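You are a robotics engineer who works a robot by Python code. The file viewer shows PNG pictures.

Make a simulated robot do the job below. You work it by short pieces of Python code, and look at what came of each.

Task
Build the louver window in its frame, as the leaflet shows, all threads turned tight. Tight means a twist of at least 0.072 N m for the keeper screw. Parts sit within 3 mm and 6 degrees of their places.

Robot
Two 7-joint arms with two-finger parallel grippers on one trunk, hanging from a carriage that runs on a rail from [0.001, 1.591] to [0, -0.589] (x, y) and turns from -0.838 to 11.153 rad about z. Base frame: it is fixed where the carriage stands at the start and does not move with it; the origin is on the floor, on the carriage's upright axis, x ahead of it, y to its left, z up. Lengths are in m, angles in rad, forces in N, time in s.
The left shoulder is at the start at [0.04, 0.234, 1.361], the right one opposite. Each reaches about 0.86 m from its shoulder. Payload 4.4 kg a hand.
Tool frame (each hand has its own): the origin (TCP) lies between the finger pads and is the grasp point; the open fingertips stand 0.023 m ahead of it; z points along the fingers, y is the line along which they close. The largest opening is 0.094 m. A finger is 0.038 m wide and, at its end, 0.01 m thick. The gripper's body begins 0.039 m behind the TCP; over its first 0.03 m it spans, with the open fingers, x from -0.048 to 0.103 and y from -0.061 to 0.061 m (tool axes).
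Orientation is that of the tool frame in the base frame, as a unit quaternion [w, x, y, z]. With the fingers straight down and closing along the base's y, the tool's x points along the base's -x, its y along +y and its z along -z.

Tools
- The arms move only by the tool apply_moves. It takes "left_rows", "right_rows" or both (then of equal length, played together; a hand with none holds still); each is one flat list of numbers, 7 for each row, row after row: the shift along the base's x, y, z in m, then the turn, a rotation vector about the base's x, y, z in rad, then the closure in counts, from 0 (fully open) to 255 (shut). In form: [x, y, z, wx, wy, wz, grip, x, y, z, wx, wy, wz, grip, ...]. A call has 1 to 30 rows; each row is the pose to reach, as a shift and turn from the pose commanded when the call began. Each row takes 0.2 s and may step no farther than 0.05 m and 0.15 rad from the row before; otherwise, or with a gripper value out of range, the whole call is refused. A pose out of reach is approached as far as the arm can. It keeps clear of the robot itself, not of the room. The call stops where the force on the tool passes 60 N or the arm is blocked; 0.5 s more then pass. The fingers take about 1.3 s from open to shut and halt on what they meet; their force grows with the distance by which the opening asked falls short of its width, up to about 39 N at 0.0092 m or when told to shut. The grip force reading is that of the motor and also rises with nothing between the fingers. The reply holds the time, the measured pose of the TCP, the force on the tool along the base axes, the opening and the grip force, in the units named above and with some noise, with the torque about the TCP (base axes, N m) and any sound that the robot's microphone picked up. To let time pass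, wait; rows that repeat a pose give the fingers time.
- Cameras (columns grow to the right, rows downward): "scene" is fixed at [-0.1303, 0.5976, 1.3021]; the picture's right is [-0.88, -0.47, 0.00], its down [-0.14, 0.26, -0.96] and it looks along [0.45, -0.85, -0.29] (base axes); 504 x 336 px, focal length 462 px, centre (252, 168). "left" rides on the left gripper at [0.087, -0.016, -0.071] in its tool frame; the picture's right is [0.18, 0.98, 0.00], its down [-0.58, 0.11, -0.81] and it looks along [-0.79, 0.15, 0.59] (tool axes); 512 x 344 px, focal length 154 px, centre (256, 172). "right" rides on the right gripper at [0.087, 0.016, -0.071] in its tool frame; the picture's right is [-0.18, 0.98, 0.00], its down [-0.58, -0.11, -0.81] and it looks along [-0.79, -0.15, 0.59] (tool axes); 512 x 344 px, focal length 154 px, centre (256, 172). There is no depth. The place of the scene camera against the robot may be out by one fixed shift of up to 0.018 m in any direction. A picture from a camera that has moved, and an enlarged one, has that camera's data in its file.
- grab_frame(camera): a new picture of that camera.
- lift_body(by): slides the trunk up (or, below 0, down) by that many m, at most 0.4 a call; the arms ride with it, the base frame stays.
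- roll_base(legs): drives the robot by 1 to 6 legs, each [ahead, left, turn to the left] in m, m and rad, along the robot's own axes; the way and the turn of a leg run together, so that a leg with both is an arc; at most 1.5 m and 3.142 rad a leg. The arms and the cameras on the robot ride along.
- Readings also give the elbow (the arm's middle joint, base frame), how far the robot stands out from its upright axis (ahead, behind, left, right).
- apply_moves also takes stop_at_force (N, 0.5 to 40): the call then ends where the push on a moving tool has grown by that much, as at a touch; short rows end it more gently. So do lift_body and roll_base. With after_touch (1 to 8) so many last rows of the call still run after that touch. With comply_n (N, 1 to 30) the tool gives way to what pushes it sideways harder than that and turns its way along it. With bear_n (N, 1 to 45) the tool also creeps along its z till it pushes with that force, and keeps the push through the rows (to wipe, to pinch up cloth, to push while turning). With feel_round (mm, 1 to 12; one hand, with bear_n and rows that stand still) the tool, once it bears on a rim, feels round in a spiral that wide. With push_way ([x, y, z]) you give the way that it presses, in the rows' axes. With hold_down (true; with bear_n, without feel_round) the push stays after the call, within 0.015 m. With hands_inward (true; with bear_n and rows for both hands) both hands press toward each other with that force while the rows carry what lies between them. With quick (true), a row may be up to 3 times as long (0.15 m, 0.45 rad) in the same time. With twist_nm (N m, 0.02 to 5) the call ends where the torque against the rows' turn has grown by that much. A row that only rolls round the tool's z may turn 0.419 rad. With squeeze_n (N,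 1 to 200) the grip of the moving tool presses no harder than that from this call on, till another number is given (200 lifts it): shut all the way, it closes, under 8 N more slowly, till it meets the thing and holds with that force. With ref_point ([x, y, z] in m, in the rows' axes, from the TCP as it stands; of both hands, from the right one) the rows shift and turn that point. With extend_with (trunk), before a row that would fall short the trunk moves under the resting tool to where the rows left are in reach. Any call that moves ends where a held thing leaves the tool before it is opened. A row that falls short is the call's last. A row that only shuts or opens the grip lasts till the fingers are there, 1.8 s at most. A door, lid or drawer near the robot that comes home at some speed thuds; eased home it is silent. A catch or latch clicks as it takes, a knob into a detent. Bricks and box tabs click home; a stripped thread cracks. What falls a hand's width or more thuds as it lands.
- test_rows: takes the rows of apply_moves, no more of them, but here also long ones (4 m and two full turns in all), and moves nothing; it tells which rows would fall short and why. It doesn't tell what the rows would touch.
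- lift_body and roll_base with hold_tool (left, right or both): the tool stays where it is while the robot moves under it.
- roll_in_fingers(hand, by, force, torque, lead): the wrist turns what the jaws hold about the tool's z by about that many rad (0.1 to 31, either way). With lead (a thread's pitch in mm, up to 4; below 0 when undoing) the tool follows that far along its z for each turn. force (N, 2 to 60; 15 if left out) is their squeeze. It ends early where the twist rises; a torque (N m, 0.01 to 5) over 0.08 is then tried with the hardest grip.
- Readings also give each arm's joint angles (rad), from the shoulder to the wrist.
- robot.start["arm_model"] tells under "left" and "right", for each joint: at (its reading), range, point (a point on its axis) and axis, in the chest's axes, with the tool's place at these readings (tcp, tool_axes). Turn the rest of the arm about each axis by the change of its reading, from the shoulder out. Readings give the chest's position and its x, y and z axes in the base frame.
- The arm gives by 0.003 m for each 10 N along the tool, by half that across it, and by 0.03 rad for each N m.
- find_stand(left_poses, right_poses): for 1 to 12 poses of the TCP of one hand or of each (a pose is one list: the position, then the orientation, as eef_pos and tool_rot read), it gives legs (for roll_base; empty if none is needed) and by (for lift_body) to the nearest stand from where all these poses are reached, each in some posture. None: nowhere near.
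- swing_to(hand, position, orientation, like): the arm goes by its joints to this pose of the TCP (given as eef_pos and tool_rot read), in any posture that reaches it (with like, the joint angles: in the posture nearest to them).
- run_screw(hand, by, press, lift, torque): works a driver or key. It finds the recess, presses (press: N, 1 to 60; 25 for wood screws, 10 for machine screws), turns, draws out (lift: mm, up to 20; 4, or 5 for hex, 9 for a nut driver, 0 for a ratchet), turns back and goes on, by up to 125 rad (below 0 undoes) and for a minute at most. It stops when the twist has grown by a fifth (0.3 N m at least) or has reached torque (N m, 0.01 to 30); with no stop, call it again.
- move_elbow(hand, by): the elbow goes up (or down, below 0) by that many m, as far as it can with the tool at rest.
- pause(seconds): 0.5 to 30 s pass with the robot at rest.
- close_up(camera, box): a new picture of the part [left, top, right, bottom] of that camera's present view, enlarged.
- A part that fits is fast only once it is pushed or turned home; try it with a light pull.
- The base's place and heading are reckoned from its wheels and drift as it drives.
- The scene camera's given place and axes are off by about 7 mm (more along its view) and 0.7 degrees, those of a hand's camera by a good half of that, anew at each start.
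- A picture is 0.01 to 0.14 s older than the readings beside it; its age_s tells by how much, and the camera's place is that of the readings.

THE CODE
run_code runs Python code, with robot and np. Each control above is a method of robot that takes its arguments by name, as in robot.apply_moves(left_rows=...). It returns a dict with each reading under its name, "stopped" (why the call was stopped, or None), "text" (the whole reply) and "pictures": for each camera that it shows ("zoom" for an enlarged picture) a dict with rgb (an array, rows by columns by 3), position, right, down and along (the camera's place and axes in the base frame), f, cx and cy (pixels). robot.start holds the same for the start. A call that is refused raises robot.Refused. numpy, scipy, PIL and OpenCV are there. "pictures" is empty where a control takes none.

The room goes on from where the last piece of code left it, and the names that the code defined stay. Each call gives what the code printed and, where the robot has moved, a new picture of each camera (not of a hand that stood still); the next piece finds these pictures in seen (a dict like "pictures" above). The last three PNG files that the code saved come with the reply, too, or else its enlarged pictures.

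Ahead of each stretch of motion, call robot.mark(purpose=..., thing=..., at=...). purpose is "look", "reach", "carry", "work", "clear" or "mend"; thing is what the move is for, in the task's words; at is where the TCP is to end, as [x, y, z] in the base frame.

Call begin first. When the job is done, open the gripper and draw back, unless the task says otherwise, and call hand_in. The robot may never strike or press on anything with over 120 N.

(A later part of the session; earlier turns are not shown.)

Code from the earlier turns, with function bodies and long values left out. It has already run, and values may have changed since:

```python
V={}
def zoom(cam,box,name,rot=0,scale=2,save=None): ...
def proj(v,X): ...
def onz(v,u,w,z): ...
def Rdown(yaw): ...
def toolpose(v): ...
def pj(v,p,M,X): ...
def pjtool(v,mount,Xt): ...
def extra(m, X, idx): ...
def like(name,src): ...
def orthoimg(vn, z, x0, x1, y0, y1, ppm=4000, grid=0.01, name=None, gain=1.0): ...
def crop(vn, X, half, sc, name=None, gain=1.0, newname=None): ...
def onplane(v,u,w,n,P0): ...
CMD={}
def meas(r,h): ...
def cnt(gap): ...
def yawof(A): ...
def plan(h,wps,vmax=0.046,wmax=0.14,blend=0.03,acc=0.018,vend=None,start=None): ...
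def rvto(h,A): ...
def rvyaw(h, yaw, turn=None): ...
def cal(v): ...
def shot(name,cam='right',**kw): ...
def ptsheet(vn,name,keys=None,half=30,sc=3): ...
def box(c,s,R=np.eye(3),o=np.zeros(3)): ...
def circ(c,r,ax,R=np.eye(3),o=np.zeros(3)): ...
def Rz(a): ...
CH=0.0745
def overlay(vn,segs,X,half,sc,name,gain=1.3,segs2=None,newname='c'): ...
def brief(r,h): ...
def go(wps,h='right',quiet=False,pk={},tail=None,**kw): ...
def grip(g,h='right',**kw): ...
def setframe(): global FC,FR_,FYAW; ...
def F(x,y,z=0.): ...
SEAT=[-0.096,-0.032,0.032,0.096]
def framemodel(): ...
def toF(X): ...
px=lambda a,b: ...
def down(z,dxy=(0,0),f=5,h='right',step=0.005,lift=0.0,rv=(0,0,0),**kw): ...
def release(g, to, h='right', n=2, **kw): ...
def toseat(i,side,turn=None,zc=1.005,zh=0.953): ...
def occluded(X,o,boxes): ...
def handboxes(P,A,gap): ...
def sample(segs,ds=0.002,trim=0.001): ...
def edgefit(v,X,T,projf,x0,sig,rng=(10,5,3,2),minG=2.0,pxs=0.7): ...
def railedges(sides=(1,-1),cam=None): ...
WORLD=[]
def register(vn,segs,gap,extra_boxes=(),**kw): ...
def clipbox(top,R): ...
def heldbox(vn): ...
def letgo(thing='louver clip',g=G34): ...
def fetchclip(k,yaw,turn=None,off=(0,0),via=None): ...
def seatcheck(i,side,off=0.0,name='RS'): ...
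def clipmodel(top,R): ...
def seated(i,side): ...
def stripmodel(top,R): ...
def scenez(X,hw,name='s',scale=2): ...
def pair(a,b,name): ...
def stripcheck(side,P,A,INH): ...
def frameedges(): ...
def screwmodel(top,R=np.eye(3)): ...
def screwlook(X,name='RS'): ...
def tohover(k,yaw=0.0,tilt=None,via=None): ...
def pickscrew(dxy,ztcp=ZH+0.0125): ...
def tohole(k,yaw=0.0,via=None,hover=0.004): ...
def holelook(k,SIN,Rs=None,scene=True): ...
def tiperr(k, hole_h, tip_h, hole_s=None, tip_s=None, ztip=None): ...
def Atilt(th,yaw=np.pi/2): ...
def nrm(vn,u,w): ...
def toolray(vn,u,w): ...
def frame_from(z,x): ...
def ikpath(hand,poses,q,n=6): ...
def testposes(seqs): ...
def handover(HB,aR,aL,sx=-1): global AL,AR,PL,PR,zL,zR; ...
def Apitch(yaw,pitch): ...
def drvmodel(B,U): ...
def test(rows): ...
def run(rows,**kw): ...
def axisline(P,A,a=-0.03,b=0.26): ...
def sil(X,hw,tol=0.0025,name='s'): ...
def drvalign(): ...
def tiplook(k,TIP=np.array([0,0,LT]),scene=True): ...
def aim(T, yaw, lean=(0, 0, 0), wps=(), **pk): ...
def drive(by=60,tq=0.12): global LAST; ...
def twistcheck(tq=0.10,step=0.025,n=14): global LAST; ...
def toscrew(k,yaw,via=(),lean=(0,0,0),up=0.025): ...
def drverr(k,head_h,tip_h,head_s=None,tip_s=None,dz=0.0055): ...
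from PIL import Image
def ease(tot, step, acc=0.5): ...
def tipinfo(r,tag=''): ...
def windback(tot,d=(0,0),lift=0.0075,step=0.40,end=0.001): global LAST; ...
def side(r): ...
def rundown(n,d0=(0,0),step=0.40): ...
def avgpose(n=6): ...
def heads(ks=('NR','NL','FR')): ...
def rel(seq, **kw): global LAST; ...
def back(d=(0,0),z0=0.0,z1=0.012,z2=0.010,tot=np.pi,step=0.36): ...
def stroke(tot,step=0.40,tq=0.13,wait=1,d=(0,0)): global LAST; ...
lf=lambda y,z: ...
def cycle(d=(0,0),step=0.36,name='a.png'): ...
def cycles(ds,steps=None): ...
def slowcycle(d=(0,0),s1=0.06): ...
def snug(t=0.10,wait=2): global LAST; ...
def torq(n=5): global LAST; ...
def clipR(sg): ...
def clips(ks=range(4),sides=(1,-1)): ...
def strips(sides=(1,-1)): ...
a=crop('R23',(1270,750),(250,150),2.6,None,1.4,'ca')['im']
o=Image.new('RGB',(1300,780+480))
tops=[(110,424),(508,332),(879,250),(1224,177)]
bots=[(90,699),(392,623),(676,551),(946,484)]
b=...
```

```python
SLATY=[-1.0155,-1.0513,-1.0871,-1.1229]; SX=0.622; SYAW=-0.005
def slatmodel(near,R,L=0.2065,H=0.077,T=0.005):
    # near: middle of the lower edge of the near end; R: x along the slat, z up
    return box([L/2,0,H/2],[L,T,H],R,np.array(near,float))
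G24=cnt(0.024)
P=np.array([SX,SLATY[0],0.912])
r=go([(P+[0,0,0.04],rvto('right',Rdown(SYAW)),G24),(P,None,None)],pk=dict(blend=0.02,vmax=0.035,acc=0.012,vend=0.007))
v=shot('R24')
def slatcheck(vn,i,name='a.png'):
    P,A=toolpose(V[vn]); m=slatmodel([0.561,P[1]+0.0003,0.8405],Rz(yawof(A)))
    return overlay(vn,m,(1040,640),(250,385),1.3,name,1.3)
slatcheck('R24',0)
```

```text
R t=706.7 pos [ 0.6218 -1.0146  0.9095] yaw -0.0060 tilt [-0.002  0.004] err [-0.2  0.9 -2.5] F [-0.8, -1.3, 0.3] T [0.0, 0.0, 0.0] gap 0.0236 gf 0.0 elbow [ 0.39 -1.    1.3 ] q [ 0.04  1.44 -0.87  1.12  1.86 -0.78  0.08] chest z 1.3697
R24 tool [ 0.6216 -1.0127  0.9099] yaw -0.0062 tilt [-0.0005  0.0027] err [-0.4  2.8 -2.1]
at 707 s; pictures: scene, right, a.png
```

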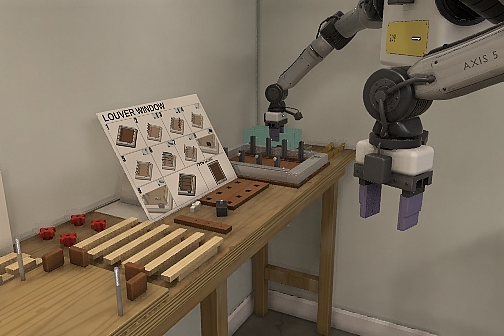

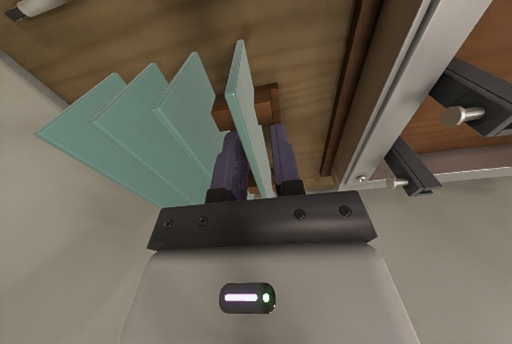

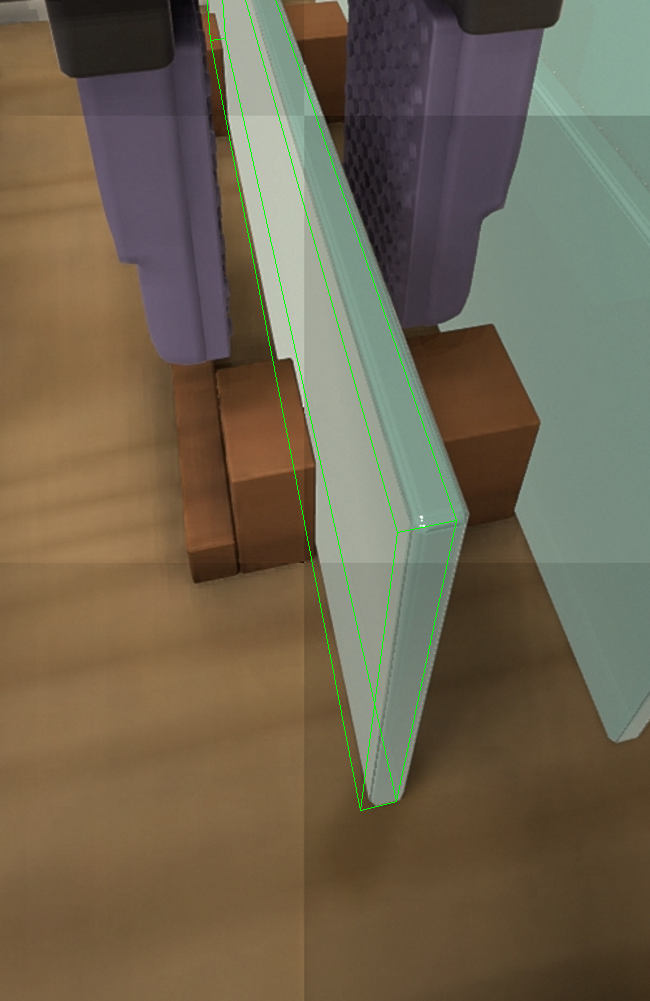

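```python
def takeslat(dy,k,bias=(0.001,-0.001),near=0.0607,zh=0.934):
    r=run({'right':np.array([[0,dy,0,0,0,0,G24],[0,dy,0,0,0,0,255]])},squeeze_n=30)
    assert 0.002<r['right_finger_gap']<0.007
    p=CMD['right'][0]; dz=p[2]-0.8405-0.001
    H=F(SEAT[k],-0.1033+near); H[:2]+=bias; H[2]=zh+dz
    robot.mark(purpose='carry',thing='glass slat',at=[H[0],H[1],0.852+dz])
    return go([(p+[0,0,0.045],None,None),(np.r_[p[:2],0.945+dz],None,None),(H+[0,0,0.012],rvto('right',Rdown(np.pi/2+FYAW)),None),(H,None,None)],pk=dict(blend=[0.005,0.025,0.012],vmax=0.035,wmax=0.12,acc=0.008,vend=0.005))
r=takeslat(-0.0009,3)
v=shot('R25'); v['im'].resize((1536,774)).save('a.png')
```

```text
R t=708.0 pos [ 0.6212 -1.0146  0.9104] yaw -0.0060 tilt [-0.002  0.002] err [-0.8  1.8 -1.6] F [0.3, -0.9, 0.2] T [0.02, 0.02, 0.03] gap 0.0048 gf 38.8 elbow [ 0.39 -1.    1.3 ] q [ 0.04  1.44 -0.87  1.12  1.86 -0.78  0.08] chest z 1.3697
R t=712.6 pos [ 0.6606 -0.8311  1.0036] yaw 1.5666 tilt [-0.0028 -0.0028] err [-0.2  1.1 -0.9] F [-0.7, -1.2, -1.3] T [-0.02, 0.03, 0.0] gap 0.0047 gf 38.7 elbow [ 0.4  -0.99  1.29] q [ 0.24  1.39 -0.63  1.52  1.4  -1.18 -0.92] chest z 1.3697
R25 tool [ 0.661  -0.8308  1.003 ] yaw 1.5652 tilt [-0.0023 -0.0012] err [ 0.2  1.4 -1.5]
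at 713 s; pictures: scene, right, a.png
```

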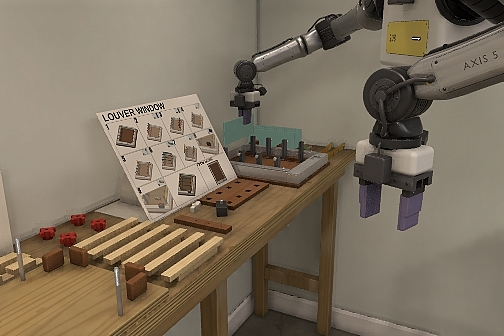

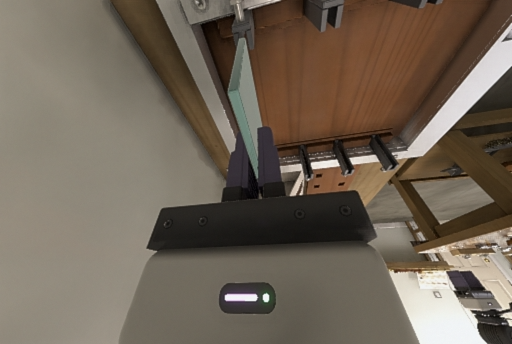

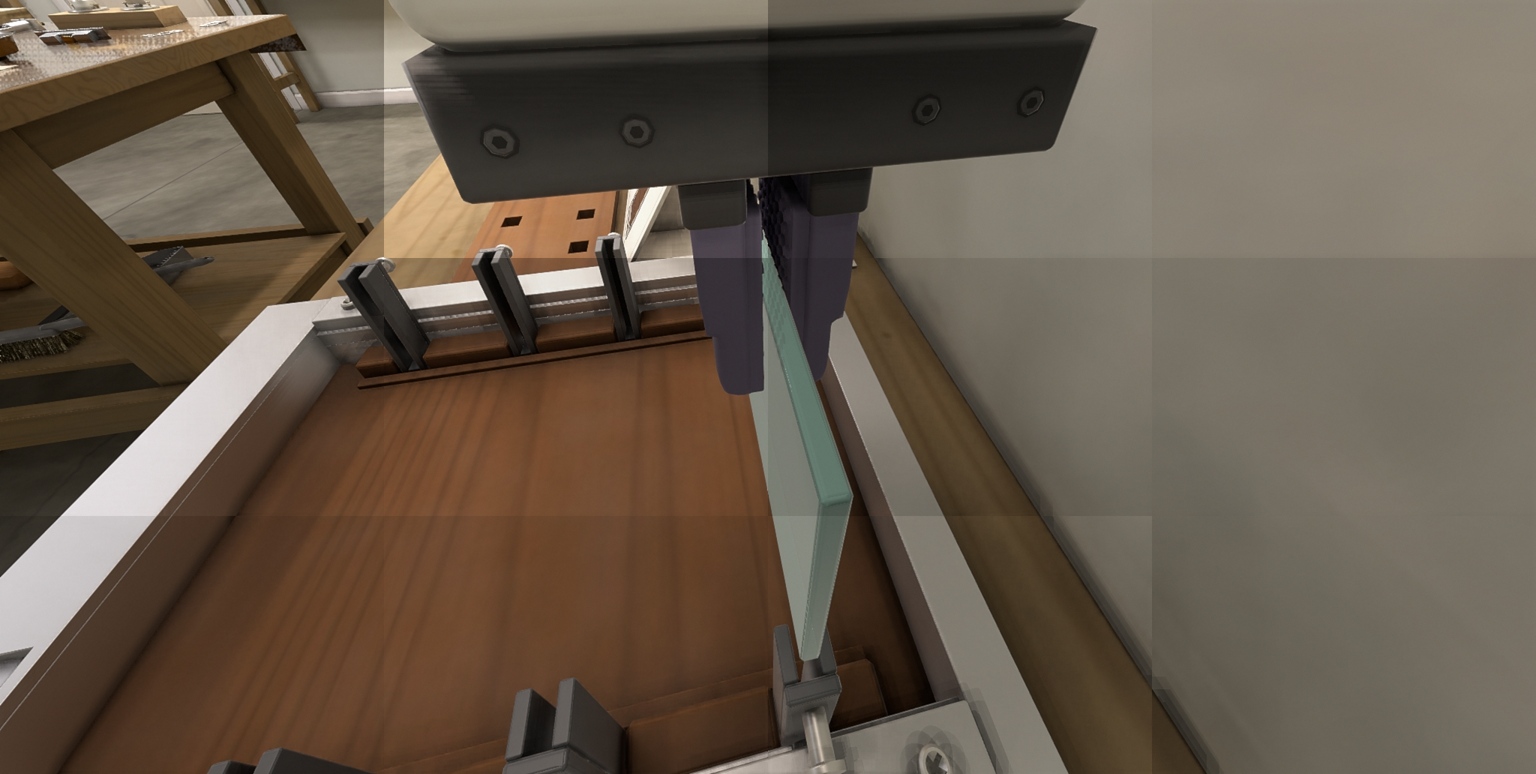

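```python
def utop(c,R,w=0.0134,l=0.0155,ch=0.0064,back=0.004):
    # outline of a clip's top; R: x outward
    o=np.array(c,float); a=l/2; b=w/2; h=ch/2; i=a-back
    pts=[(-a,b),(a,b),(a,-b),(-a,-b),(-a,-h),(i,-h),(i,h),(-a,h),(-a,b)]
    return [np.array([o+R@np.array([x,y,0]) for x,y in pts])]
CLIP={(sg,k):F(SEAT[k],sg*0.1003,0.0475) for sg in (1,-1) for k in range(4)}
def utops(keys=None): return sum([utop(CLIP[q],clipR(q[0])) for q in (keys or CLIP)],[])
a=overlay('R25',utops()+strips(),(900,920),(260,110),2.6,None,1.6,newname='ca')
b=overlay('R25',utops()+strips(),(660,370),(260,80),2.6,None,1.3,newname='cb')
o=Image.new('RGB',(a.width,a.height+b.height)); o.paste(a,(0,0)); o.paste(b,(0,a.height)); o.save('a.png'); print(a.size)
```

```text
(1352, 572)
at 713 s; pictures: a.png
```

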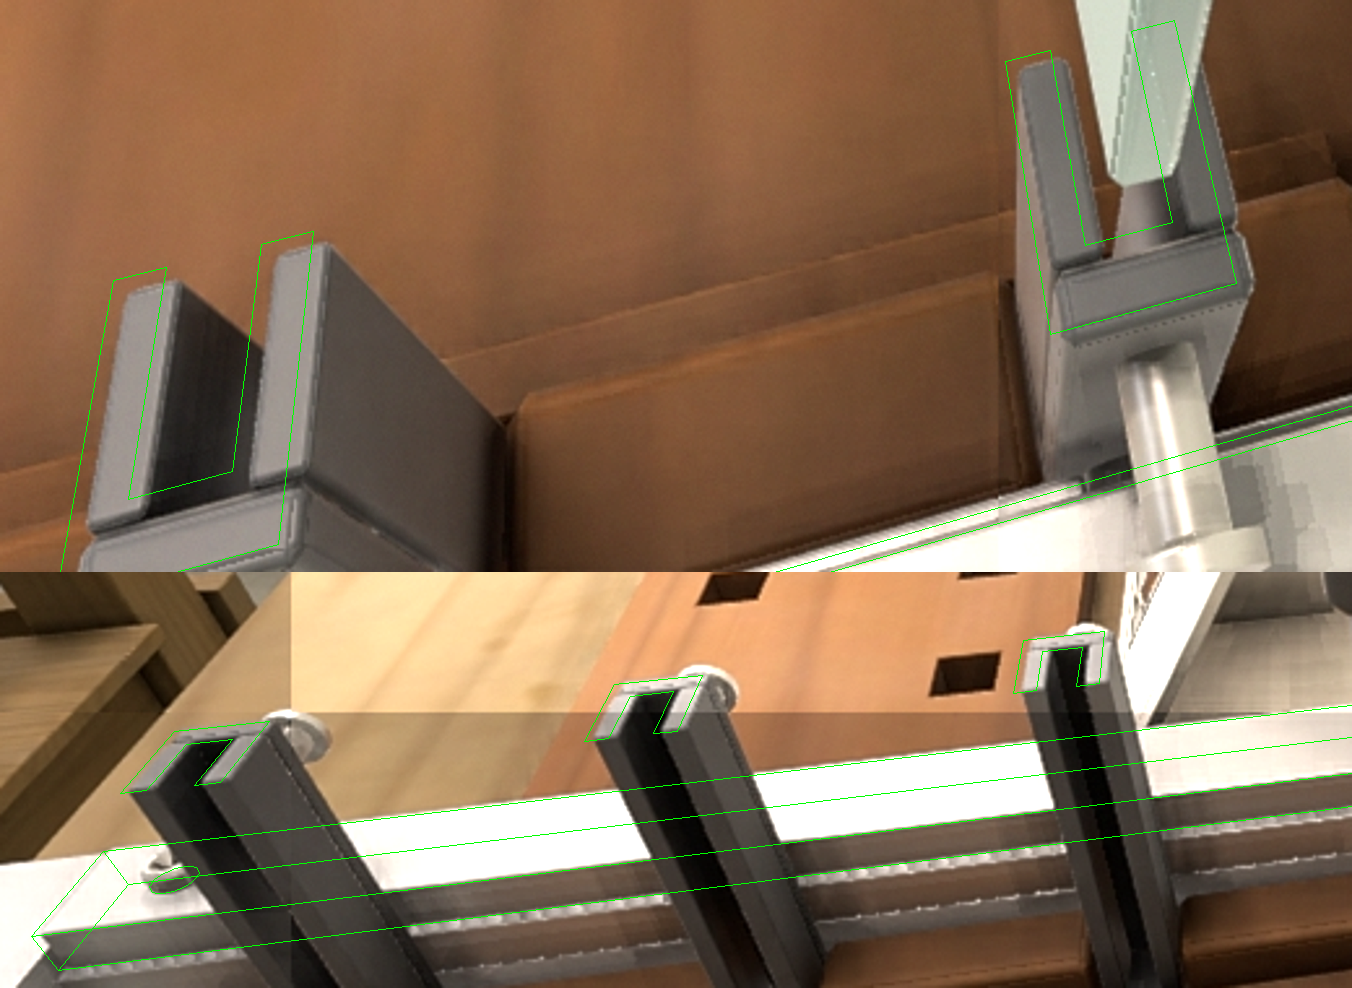

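```python
def fitclip(vn,q,z=None,rng=(7,4,2)):
    v=V[vn]; c=CLIP[q].copy(); segs=utop(c,clipR(q[0])); X,T=sample(segs,ds=0.0008,trim=0.0008)
    x,info=edgefit(v,X,T,lambda x,X:proj(v,X+[x[0],x[1],0]),np.zeros(2),[0.002,0.002],rng=rng)
    return x,info
for vn,keys in (('R25',[(1,0),(1,1),(1,2),(-1,2),(-1,3)]),('R20',[(1,1),(1,2),(1,3)])):
    for q in keys:
        x,info=fitclip(vn,q); print(vn,q,(x*1000).round(2),info)
P,A=toolpose(V['R25'])
back=onz('ca',1140,250.5,0.9241); print('near back',back,toF(back))
print('chan',onz('ca',1092,263,0.9241)-onz('ca',1188,238,0.9241))
c=onz('ca',1143,181,P[2]-0.0695); print('corner',c,A.T@(c-P))
overlay('R20',utops()+strips(),F(0.06,0.1,0.045),(200,90),3,'a.png',1.2)
```

```text
R25 (1, 0) [0.71 0.16] n=89/97 med|e|=0.26px inl=0.91
R25 (1, 1) [1.   0.39] n=73/97 med|e|=0.20px inl=0.99
R25 (1, 2) [1.19 0.49] n=94/97 med|e|=0.23px inl=0.93
R25 (-1, 2) [ 1.04 -0.69] n=75/97 med|e|=0.18px inl=0.92
R25 (-1, 3) [ 1.27 -0.46] n=78/97 med|e|=0.43px inl=0.69
R20 (1, 1) [-0.4  -0.59] n=88/97 med|e|=0.25px inl=0.90
R20 (1, 2) [-0.3  -0.52] n=97/97 med|e|=0.26px inl=0.90
R20 (1, 3) [-0.53 -0.51] n=96/97 med|e|=0.42px inl=0.85
near back [ 0.6601 -0.8937  0.9241] [ 0.0965 -0.1051  0.0475]
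chan [-0.007   0.0001  0.    ]
corner [ 0.6603 -0.8919  0.9335] [0.061  0.0004 0.0696]
at 713 s; pictures: a.png
```

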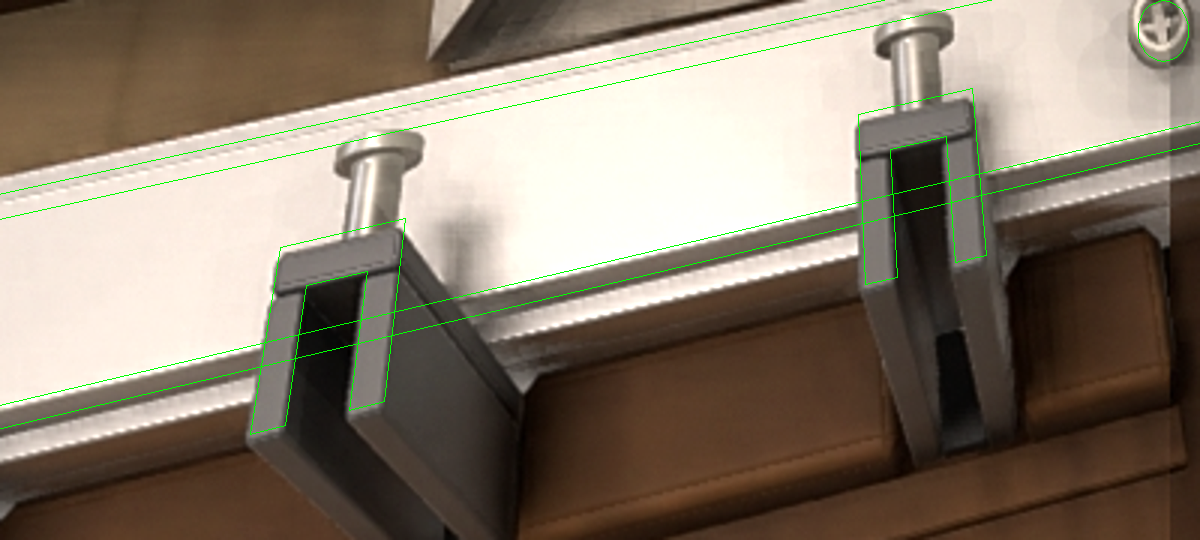

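```python
r=down(0.985,(0,0),f=4,step=0.004)
def nearlook(name='RS'):
    v=cal(zoom('right',[215,0,275,60],name,180,2)); return v
v=nearlook(); v['im'].save('a.png')
scenez(F(SEAT[3],0,0.04),45,'sg',2); V['sg']['im'].save('b.png')
```

```text
R t=714.0 pos [ 0.6607 -0.8301  0.9841] yaw 1.5666 tilt [-0.0028 -0.0028] err [-0.1  2.1 -0.9] F [-0.7, 0.5, -1.3] T [-0.05, 0.01, 0.02] gap 0.0047 gf 38.7 elbow [ 0.4  -0.98  1.28] q [ 0.24  1.35 -0.64  1.48  1.37 -1.17 -0.93] chest z 1.3697
at 714 s; pictures: scene, right, a.png, b.png
```

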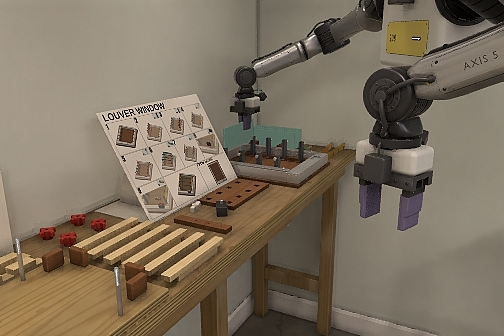

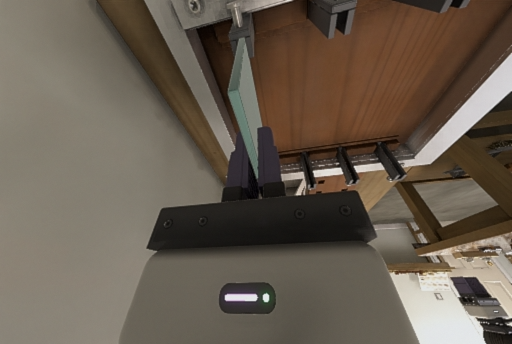

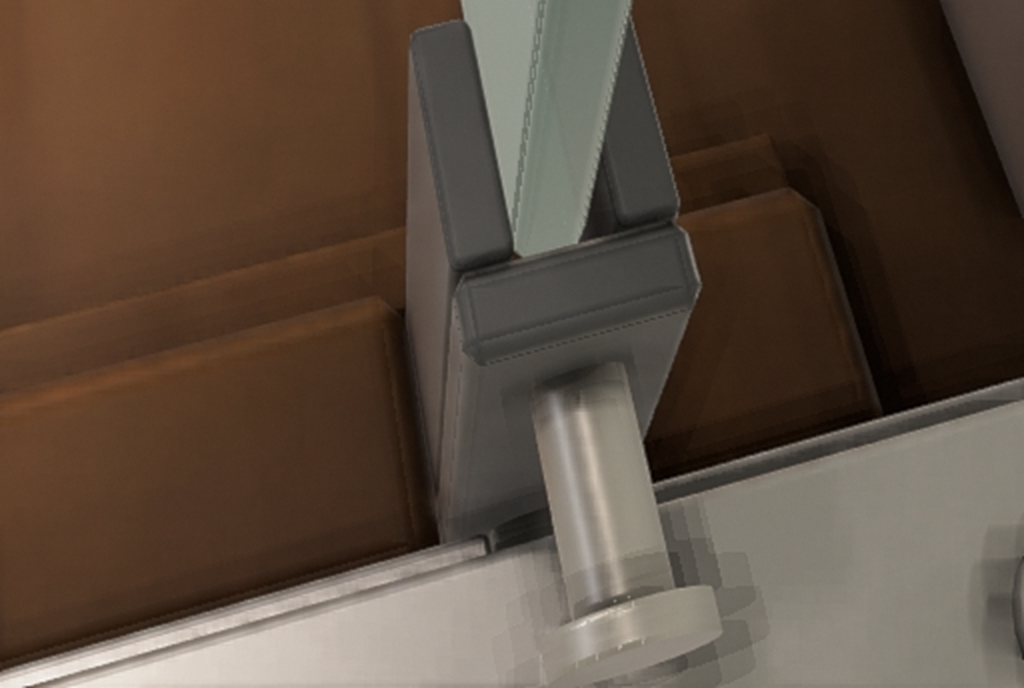

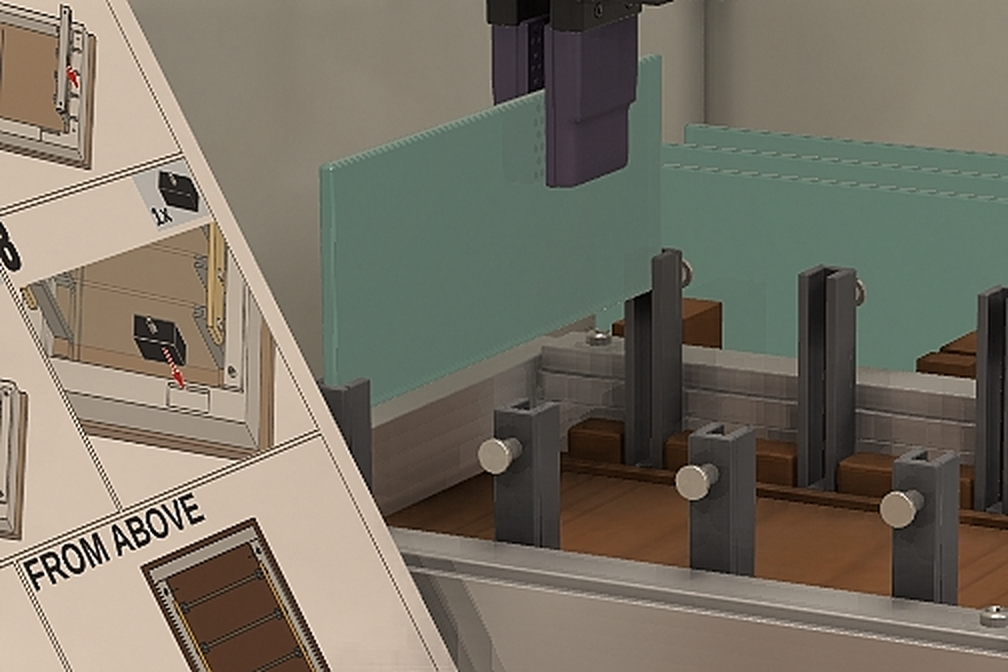

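```python
r=down(0.917,(0.0003,0),f=6,step=0.005)
v=nearlook(); v['im'].save('a.png')
scenez(F(SEAT[3],0,0.02),45,'sg',2); V['sg']['im'].save('b.png')
```

```text
R t=717.6 pos [ 0.6595 -0.8301  0.926 ] yaw 1.5666 tilt [-0.0028 -0.0028] err [-1.6  2.1  0. ] F [1.0, -0.7, -0.4] T [-0.12, 0.0, 0.02] gap 0.0047 gf 39.0 elbow [ 0.4  -0.96  1.24] q [ 0.24  1.23 -0.66  1.36  1.31 -1.12 -0.98] chest z 1.3696
   > stopped in row 15 (right hand): the force on the tool changed by as much as was asked; the commanded pose now lies on the row's line, as far along as the tool got
at 718 s; pictures: scene, right, a.png, b.png
```

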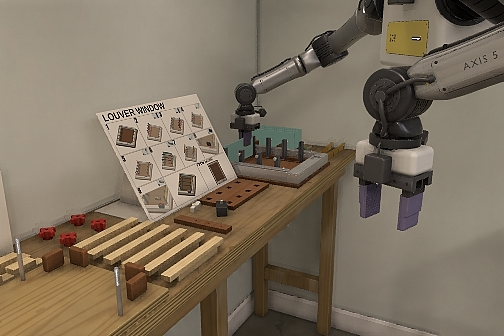

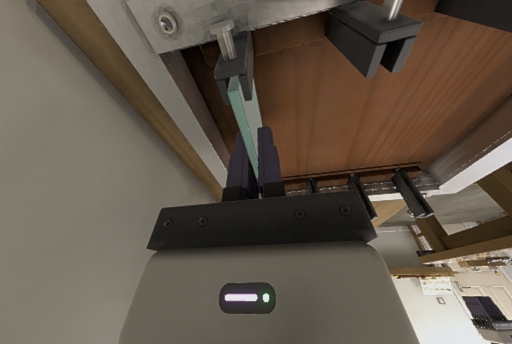

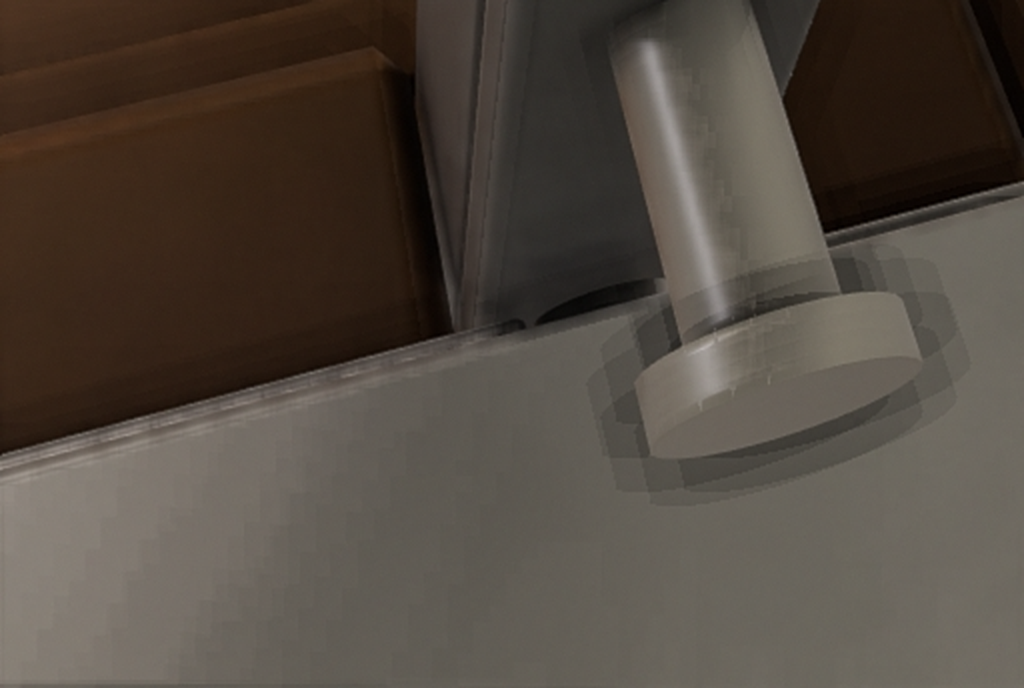

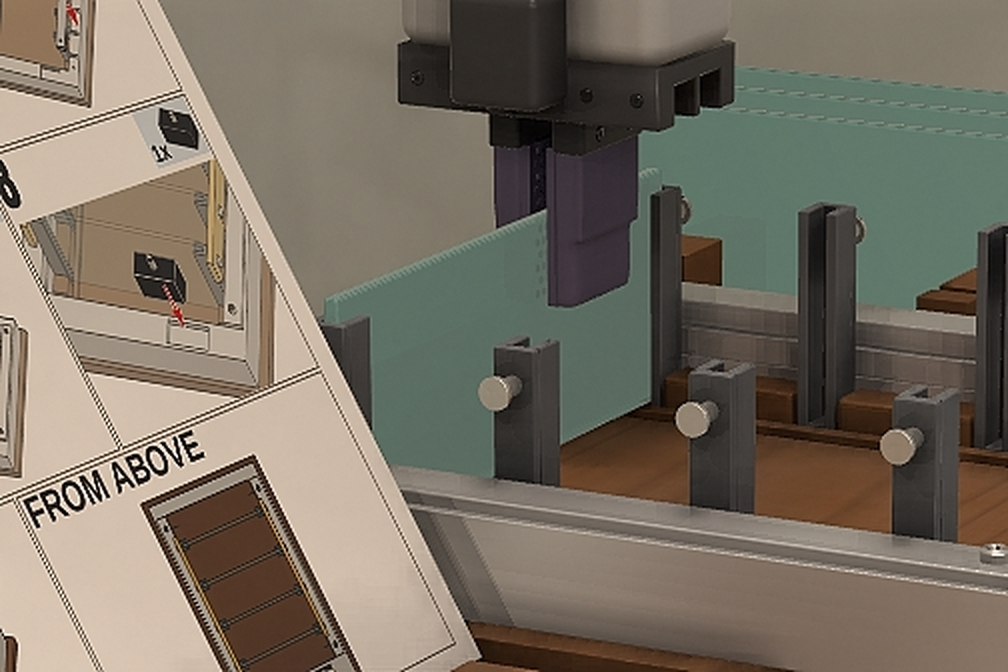

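```python
def nextslat(i,dy=-0.001):
    r=letgo('glass slat',G24); p=CMD['right'][0]
    P=np.array([SX,SLATY[i]+dy,0.912]); robot.mark(purpose='reach',thing='glass slat',at=list(P))
    r=go([(np.r_[p[:2],0.985],None,None),(P+[0,0,0.065],rvto('right',Rdown(SYAW)),None),(P,None,None)],pk=dict(blend=[0.02,0.02],vmax=0.042,wmax=0.14,acc=0.012,vend=0.007))
    v=shot('RG',cols=[1,2]); P,A=toolpose(v); m=slatmodel([0.561,P[1]+0.0003,0.8405],Rz(yawof(A)))
    overlay('RG',m,(528,640),(250,385),1.3,'a.png',1.3,newname='ca'); return r
r=nextslat(1)
scenez(F(SEAT[3],0,0.02),45,'sg',2); V['sg']['im'].save('b.png')
```

```text
R t=722.3 pos [ 0.6224 -1.0493  0.9106] yaw -0.0040 tilt [-0.002  0.004] err [ 0.4  3.  -1.4] F [0.4, 0.7, -0.1] T [0.02, 0.01, 0.0] gap 0.0242 gf 0.0 elbow [ 0.38 -1.    1.29] q [-0.05  1.41 -0.76  1.    1.92 -0.82 -0.07] chest z 1.3697
RG tool [ 0.6216 -1.0495  0.911 ] yaw -0.0026 tilt [-0.0053  0.0049] err [-0.4  2.8 -1. ]
at 722 s; pictures: scene, right, a.png, b.png
```

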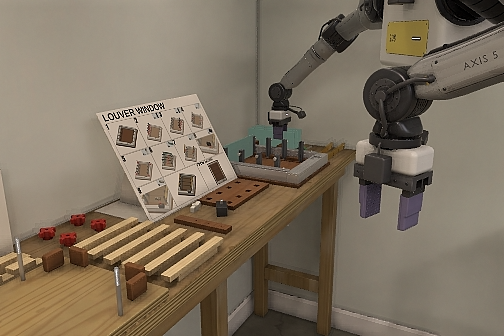

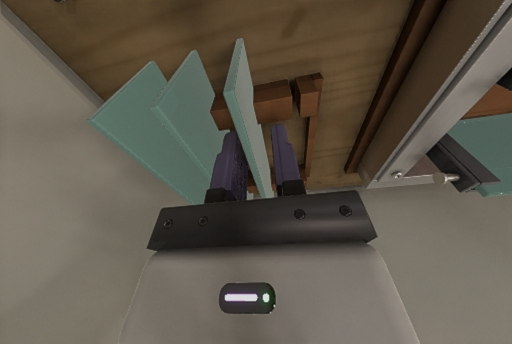

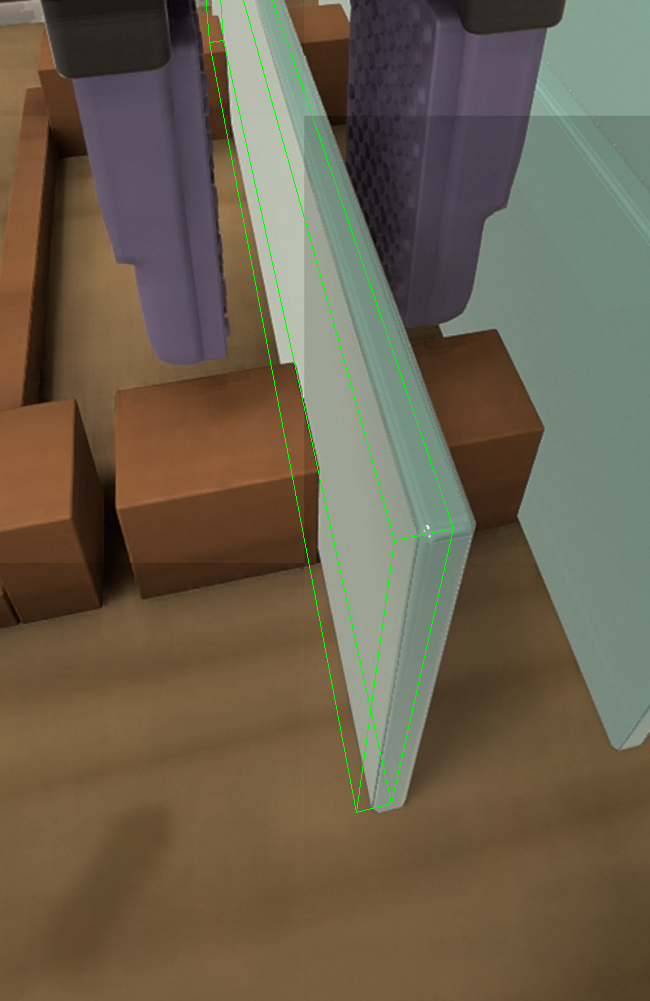

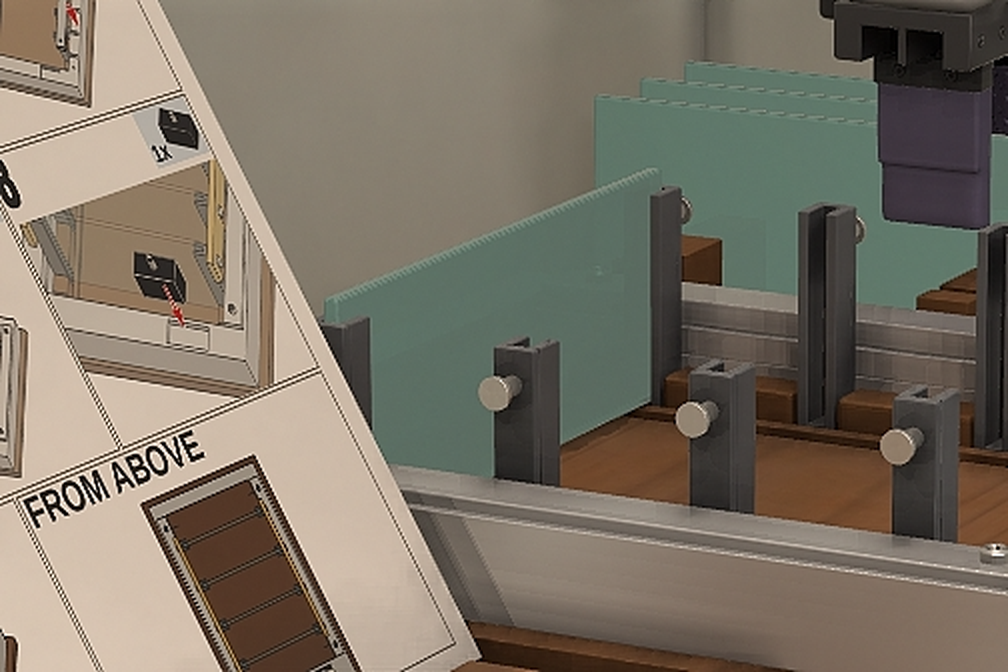

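```python
def hovercheck(k,name):
    v=shot(name); P,A=toolpose(v); out={}
    for q in CLIP:
        u,w=proj(v,CLIP[q])
        if 30<u<2020 and 20<w<1020 and q!=(1,k) and not (q[1]>k and q[0]==1):
            x,info=fitclip(name,q); out[q]=x; print(q,(x*1000).round(2),info)
    nr=np.mean([out[q] for q in out if q[0]==-1 and q[1]!=k] or [out[(-1,k)]],0)
    fl=[out[q] for q in out if q[0]==1]
    segs=utop(CLIP[(-1,k)]+np.r_[out[(-1,k)],0],clipR(-1))
    c=P+A@np.array([0.061,0,0.0695]); far=P+A@np.array([0.061-0.2065,0,0.0695])
    m=box([0.061-0.10325,0,0.0695-0.038],[0.2065,0.005,0.076],A,P)
    overlay(name,segs,c,(70,70),6,'a.png',1.6,segs2=m,newname='ca')
    print('near end - channel: x %.2f  room at back %.2f'%((c[0]-CLIP[(-1,k)][0]-out[(-1,k)][0])*1000,(c[1]-(CLIP[(-1,k)][1]+out[(-1,k)][1]-0.00375))*1000))
    if fl:
        fl=np.mean(fl,0); print('far end - channel: x %.2f  room at back %.2f'%((far[0]-CLIP[(1,k)][0]-fl[0])*1000,(CLIP[(1,k)][1]+fl[1]+0.00375-far[1])*1000),'heights',c[2].round(4),far[2].round(4))
    scenez(F(SEAT[k],0,0.045),38,'sg',2); V['sg']['im'].save('b.png')
r=takeslat(-0.0018,2,bias=(0.0013,-0.001))
hovercheck(2,'R26')
```

```text
R t=723.8 pos [ 0.6216 -1.0518  0.9111] yaw -0.0020 tilt [-0.002  0.004] err [-0.4  2.3 -0.9] F [0.9, 1.0, 0.7] T [0.02, 0.01, 0.02] gap 0.0046 gf 39.4 elbow [ 0.38 -1.    1.29] q [-0.05  1.41 -0.76  0.99  1.94 -0.82 -0.08] chest z 1.3697
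R t=728.4 pos [ 0.598  -0.8311  1.0027] yaw 1.5651 tilt [-0.0057 -0.0028] err [ 0.9  0.9 -1.8] F [0.0, -0.3, -0.9] T [-0.04, -0.04, 0.04] gap 0.0045 gf 39.4 elbow [ 0.39 -1.    1.35] q [-0.11  1.56 -0.5   1.76  1.42 -0.98 -0.74] chest z 1.3697
R26 tool [ 0.5981 -0.8306  1.0032] yaw 1.5655 tilt [-0.007  -0.0052] err [ 1.   1.4 -1.3]
(1, 0) [ 0.4 -0.2] n=74/97 med|e|=0.21px inl=0.93
(1, 1) [0.64 0.08] n=97/97 med|e|=0.27px inl=0.95
(-1, 1) [ 1.2  -1.06] n=74/97 med|e|=0.27px inl=0.85
(-1, 2) [-0.33 -0.81] n=32/97 med|e|=0.20px inl=0.84
(-1, 3) [ 1.76 -0.58] n=77/97 med|e|=0.43px inl=0.74
near end - channel: x 2.88  room at back 1.20
far end - channel: x 2.53  room at back 1.16 heights 0.9341 0.9327
at 728 s; pictures: scene, right, a.png, b.png
```

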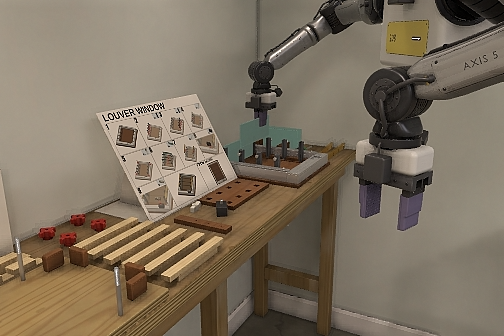

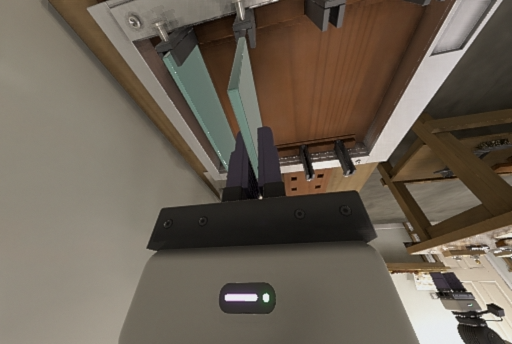

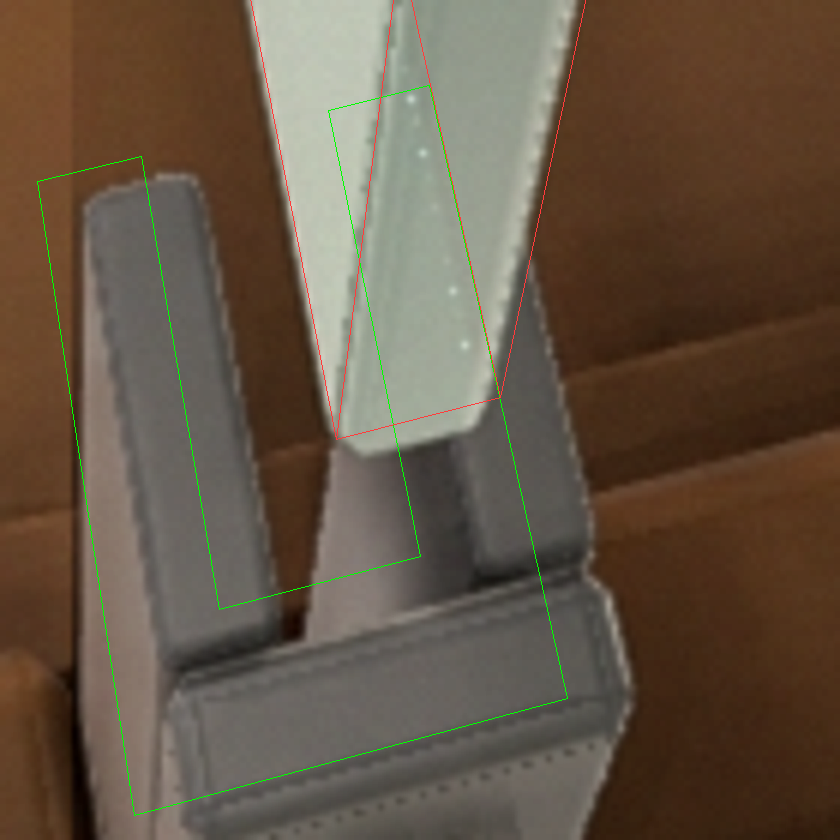

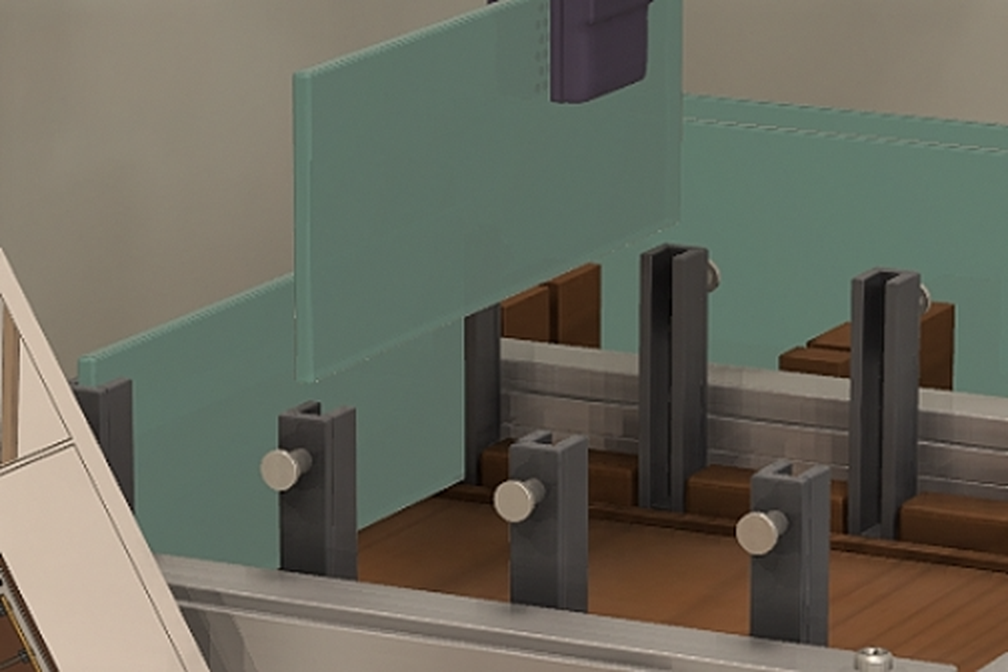

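```python
def hovercheck(k,name,prior=None):
    v=shot(name); P,A=toolpose(v); out={}
    for q in CLIP:
        u,w=proj(v,CLIP[q])
        if 30<u<2020 and 20<w<1020 and q[1]!=k and not (q[1]>k and q[0]==1):
            x,info=fitclip(name,q); out[q]=x; print(q,(x*1000).round(2),info)
    nr=np.mean([out[q] for q in out if q[0]==-1],0)
    keep=CLIP[(-1,k)].copy(); CLIP[(-1,k)]=keep+np.r_[nr,0]; x,info=fitclip(name,(-1,k),rng=(4,3,2)); CLIP[(-1,k)]=keep; out[(-1,k)]=nr+x; print('target',((nr+x)*1000).round(2),info)
    fl=[out[q] for q in out if q[0]==1]
    segs=utop(CLIP[(-1,k)]+np.r_[out[(-1,k)],0],clipR(-1))
    c=P+A@np.array([NEAR,0.0002,0.0695]); far=P+A@np.array([NEAR-0.2065,0.0002,0.0695])
    m=box([NEAR-0.10325,0.0002,0.0695-0.038],[0.2065,0.005,0.076],A,P)
    overlay(name,segs,c,(70,70),6,'a.png',1.6,segs2=m,newname='ca')
    print('near end - channel: x %.2f  room at back %.2f'%((c[0]-CLIP[(-1,k)][0]-out[(-1,k)][0])*1000,(c[1]-(CLIP[(-1,k)][1]+out[(-1,k)][1]-0.00375))*1000))
    fl=np.mean(fl,0) if fl else nr+[0,0.001]
    print('far end - channel: x %.2f  room at back %.2f'%((far[0]-CLIP[(1,k)][0]-fl[0])*1000,(CLIP[(1,k)][1]+fl[1]+0.00375-far[1])*1000),'heights',c[2].round(4),far[2].round(4))
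    ims=[]
    for sg in (1,-1):
        scenez(CLIP[(sg,k)],10.5,'sg',2); ims.append(crop('sg',(504,336),(250,250),1.2,None,1.3)['im'])
    pair(ims[0],ims[1],'b.png')
NEAR=0.0615
p=CMD['right'][0]
r=go([(p+[-0.0013,0.0004,-0.0035],np.array([0.003,0,0.005]),None)],pk=dict(vmax=0.004,acc=0.003))
hovercheck(2,'R27')
```

```text
R t=729.2 pos [ 0.595  -0.8296  0.9998] yaw 1.5736 tilt [ 0.0028 -0.0028] err [-0.8  2.  -1.2] F [-0.5, 0.7, -0.8] T [-0.08, 0.0, -0.02] gap 0.0045 gf 39.0 elbow [ 0.39 -1.    1.35] q [-0.11  1.56 -0.5   1.76  1.43 -0.98 -0.75] chest z 1.3697
R27 tool [ 0.5957 -0.8302  0.9996] yaw 1.5733 tilt [ 0.0028 -0.0003] err [-0.1  1.4 -1.4]
(1, 0) [-0.15 -0.85] n=75/97 med|e|=0.17px inl=0.96
(1, 1) [-0.08 -0.65] n=96/97 med|e|=0.25px inl=0.95
(-1, 1) [0.52 0.12] n=64/97 med|e|=0.13px inl=0.88
(-1, 3) [-0.02 -0.72] n=73/97 med|e|=0.31px inl=0.93
target [ 0.36 -0.9 ] n=75/97 med|e|=0.49px inl=0.72
near end - channel: x -0.28  room at back 1.89
far end - channel: x -0.92  room at back -0.14 heights 0.93 0.9306
at 729 s; pictures: scene, a.png, b.png
```

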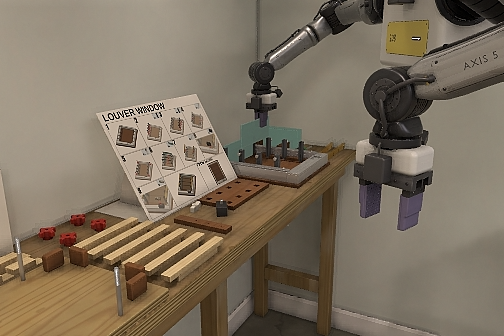

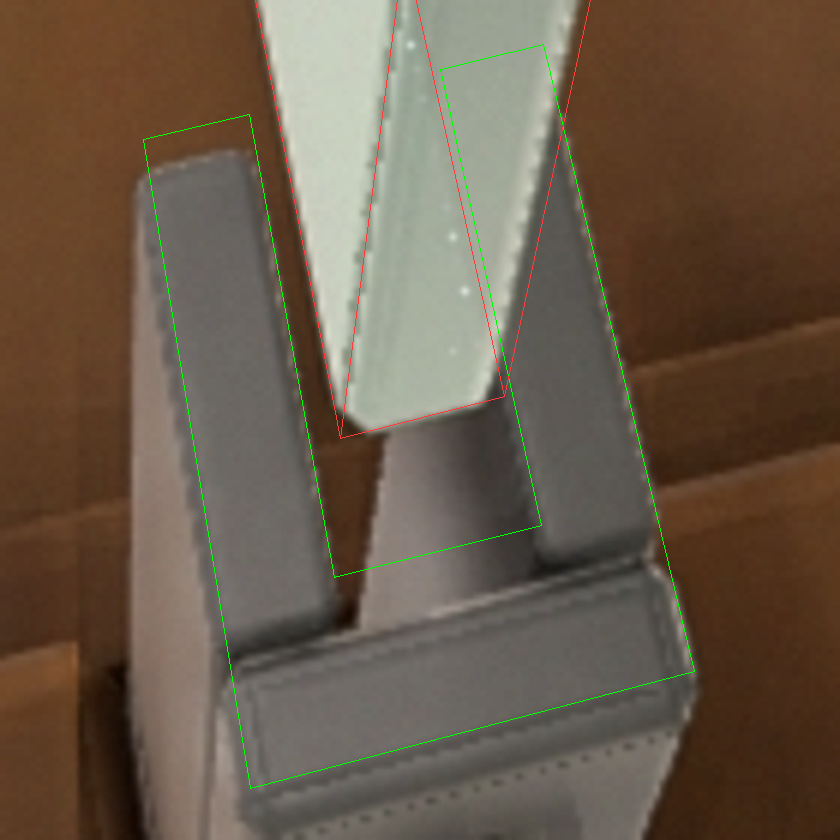

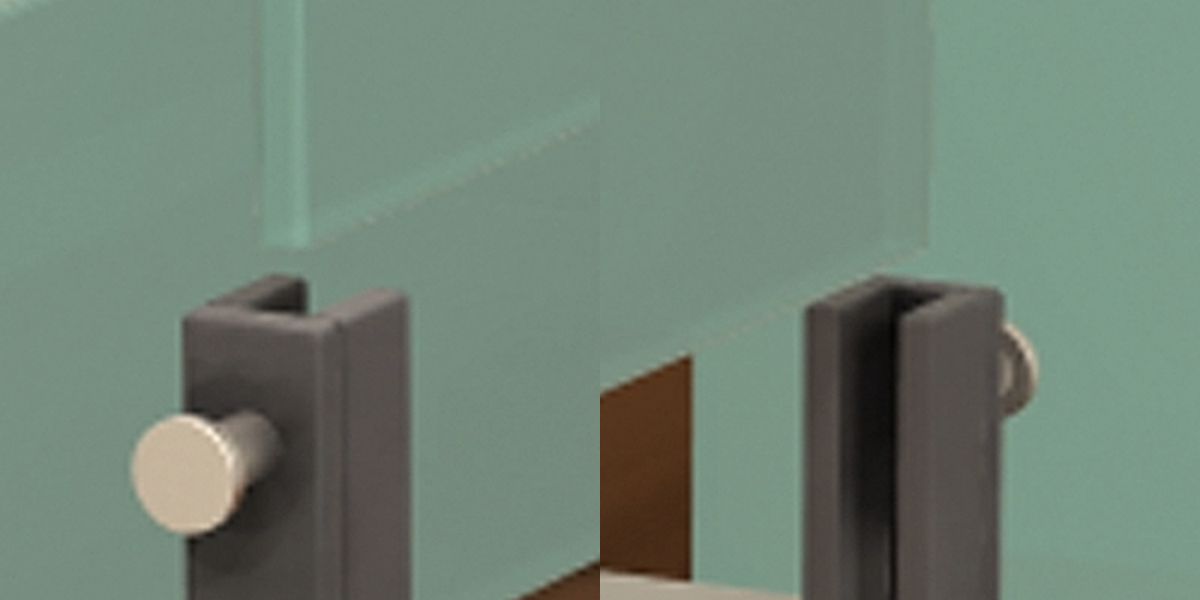

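```python
r=down(0.986,(0.0005,-0.0017),f=4,step=0.003,rv=(0,0,-0.002))
v=nearlook(); v['im'].save('a.png')
def endlook(k):
    ims=[]
    for sg in (1,-1):
        scenez(CLIP[(sg,k)],10.5,'sg',2); ims.append(crop('sg',(504,336),(250,250),1.2,None,1.3)['im'])
    pair(ims[0],ims[1],'b.png')
endlook(2)
```

```text
R t=731.1 pos [ 0.595  -0.8314  0.9853] yaw 1.5736 tilt [ 0.0028 -0.0028] err [-1.3  1.9 -0.7] F [-0.6, 0.3, -1.4] T [-0.06, -0.02, 0.02] gap 0.0045 gf 39.0 elbow [ 0.39 -1.01  1.33] q [-0.11  1.52 -0.5   1.73  1.4  -0.98 -0.76] chest z 1.3697
at 731 s; pictures: scene, right, a.png, b.png
```

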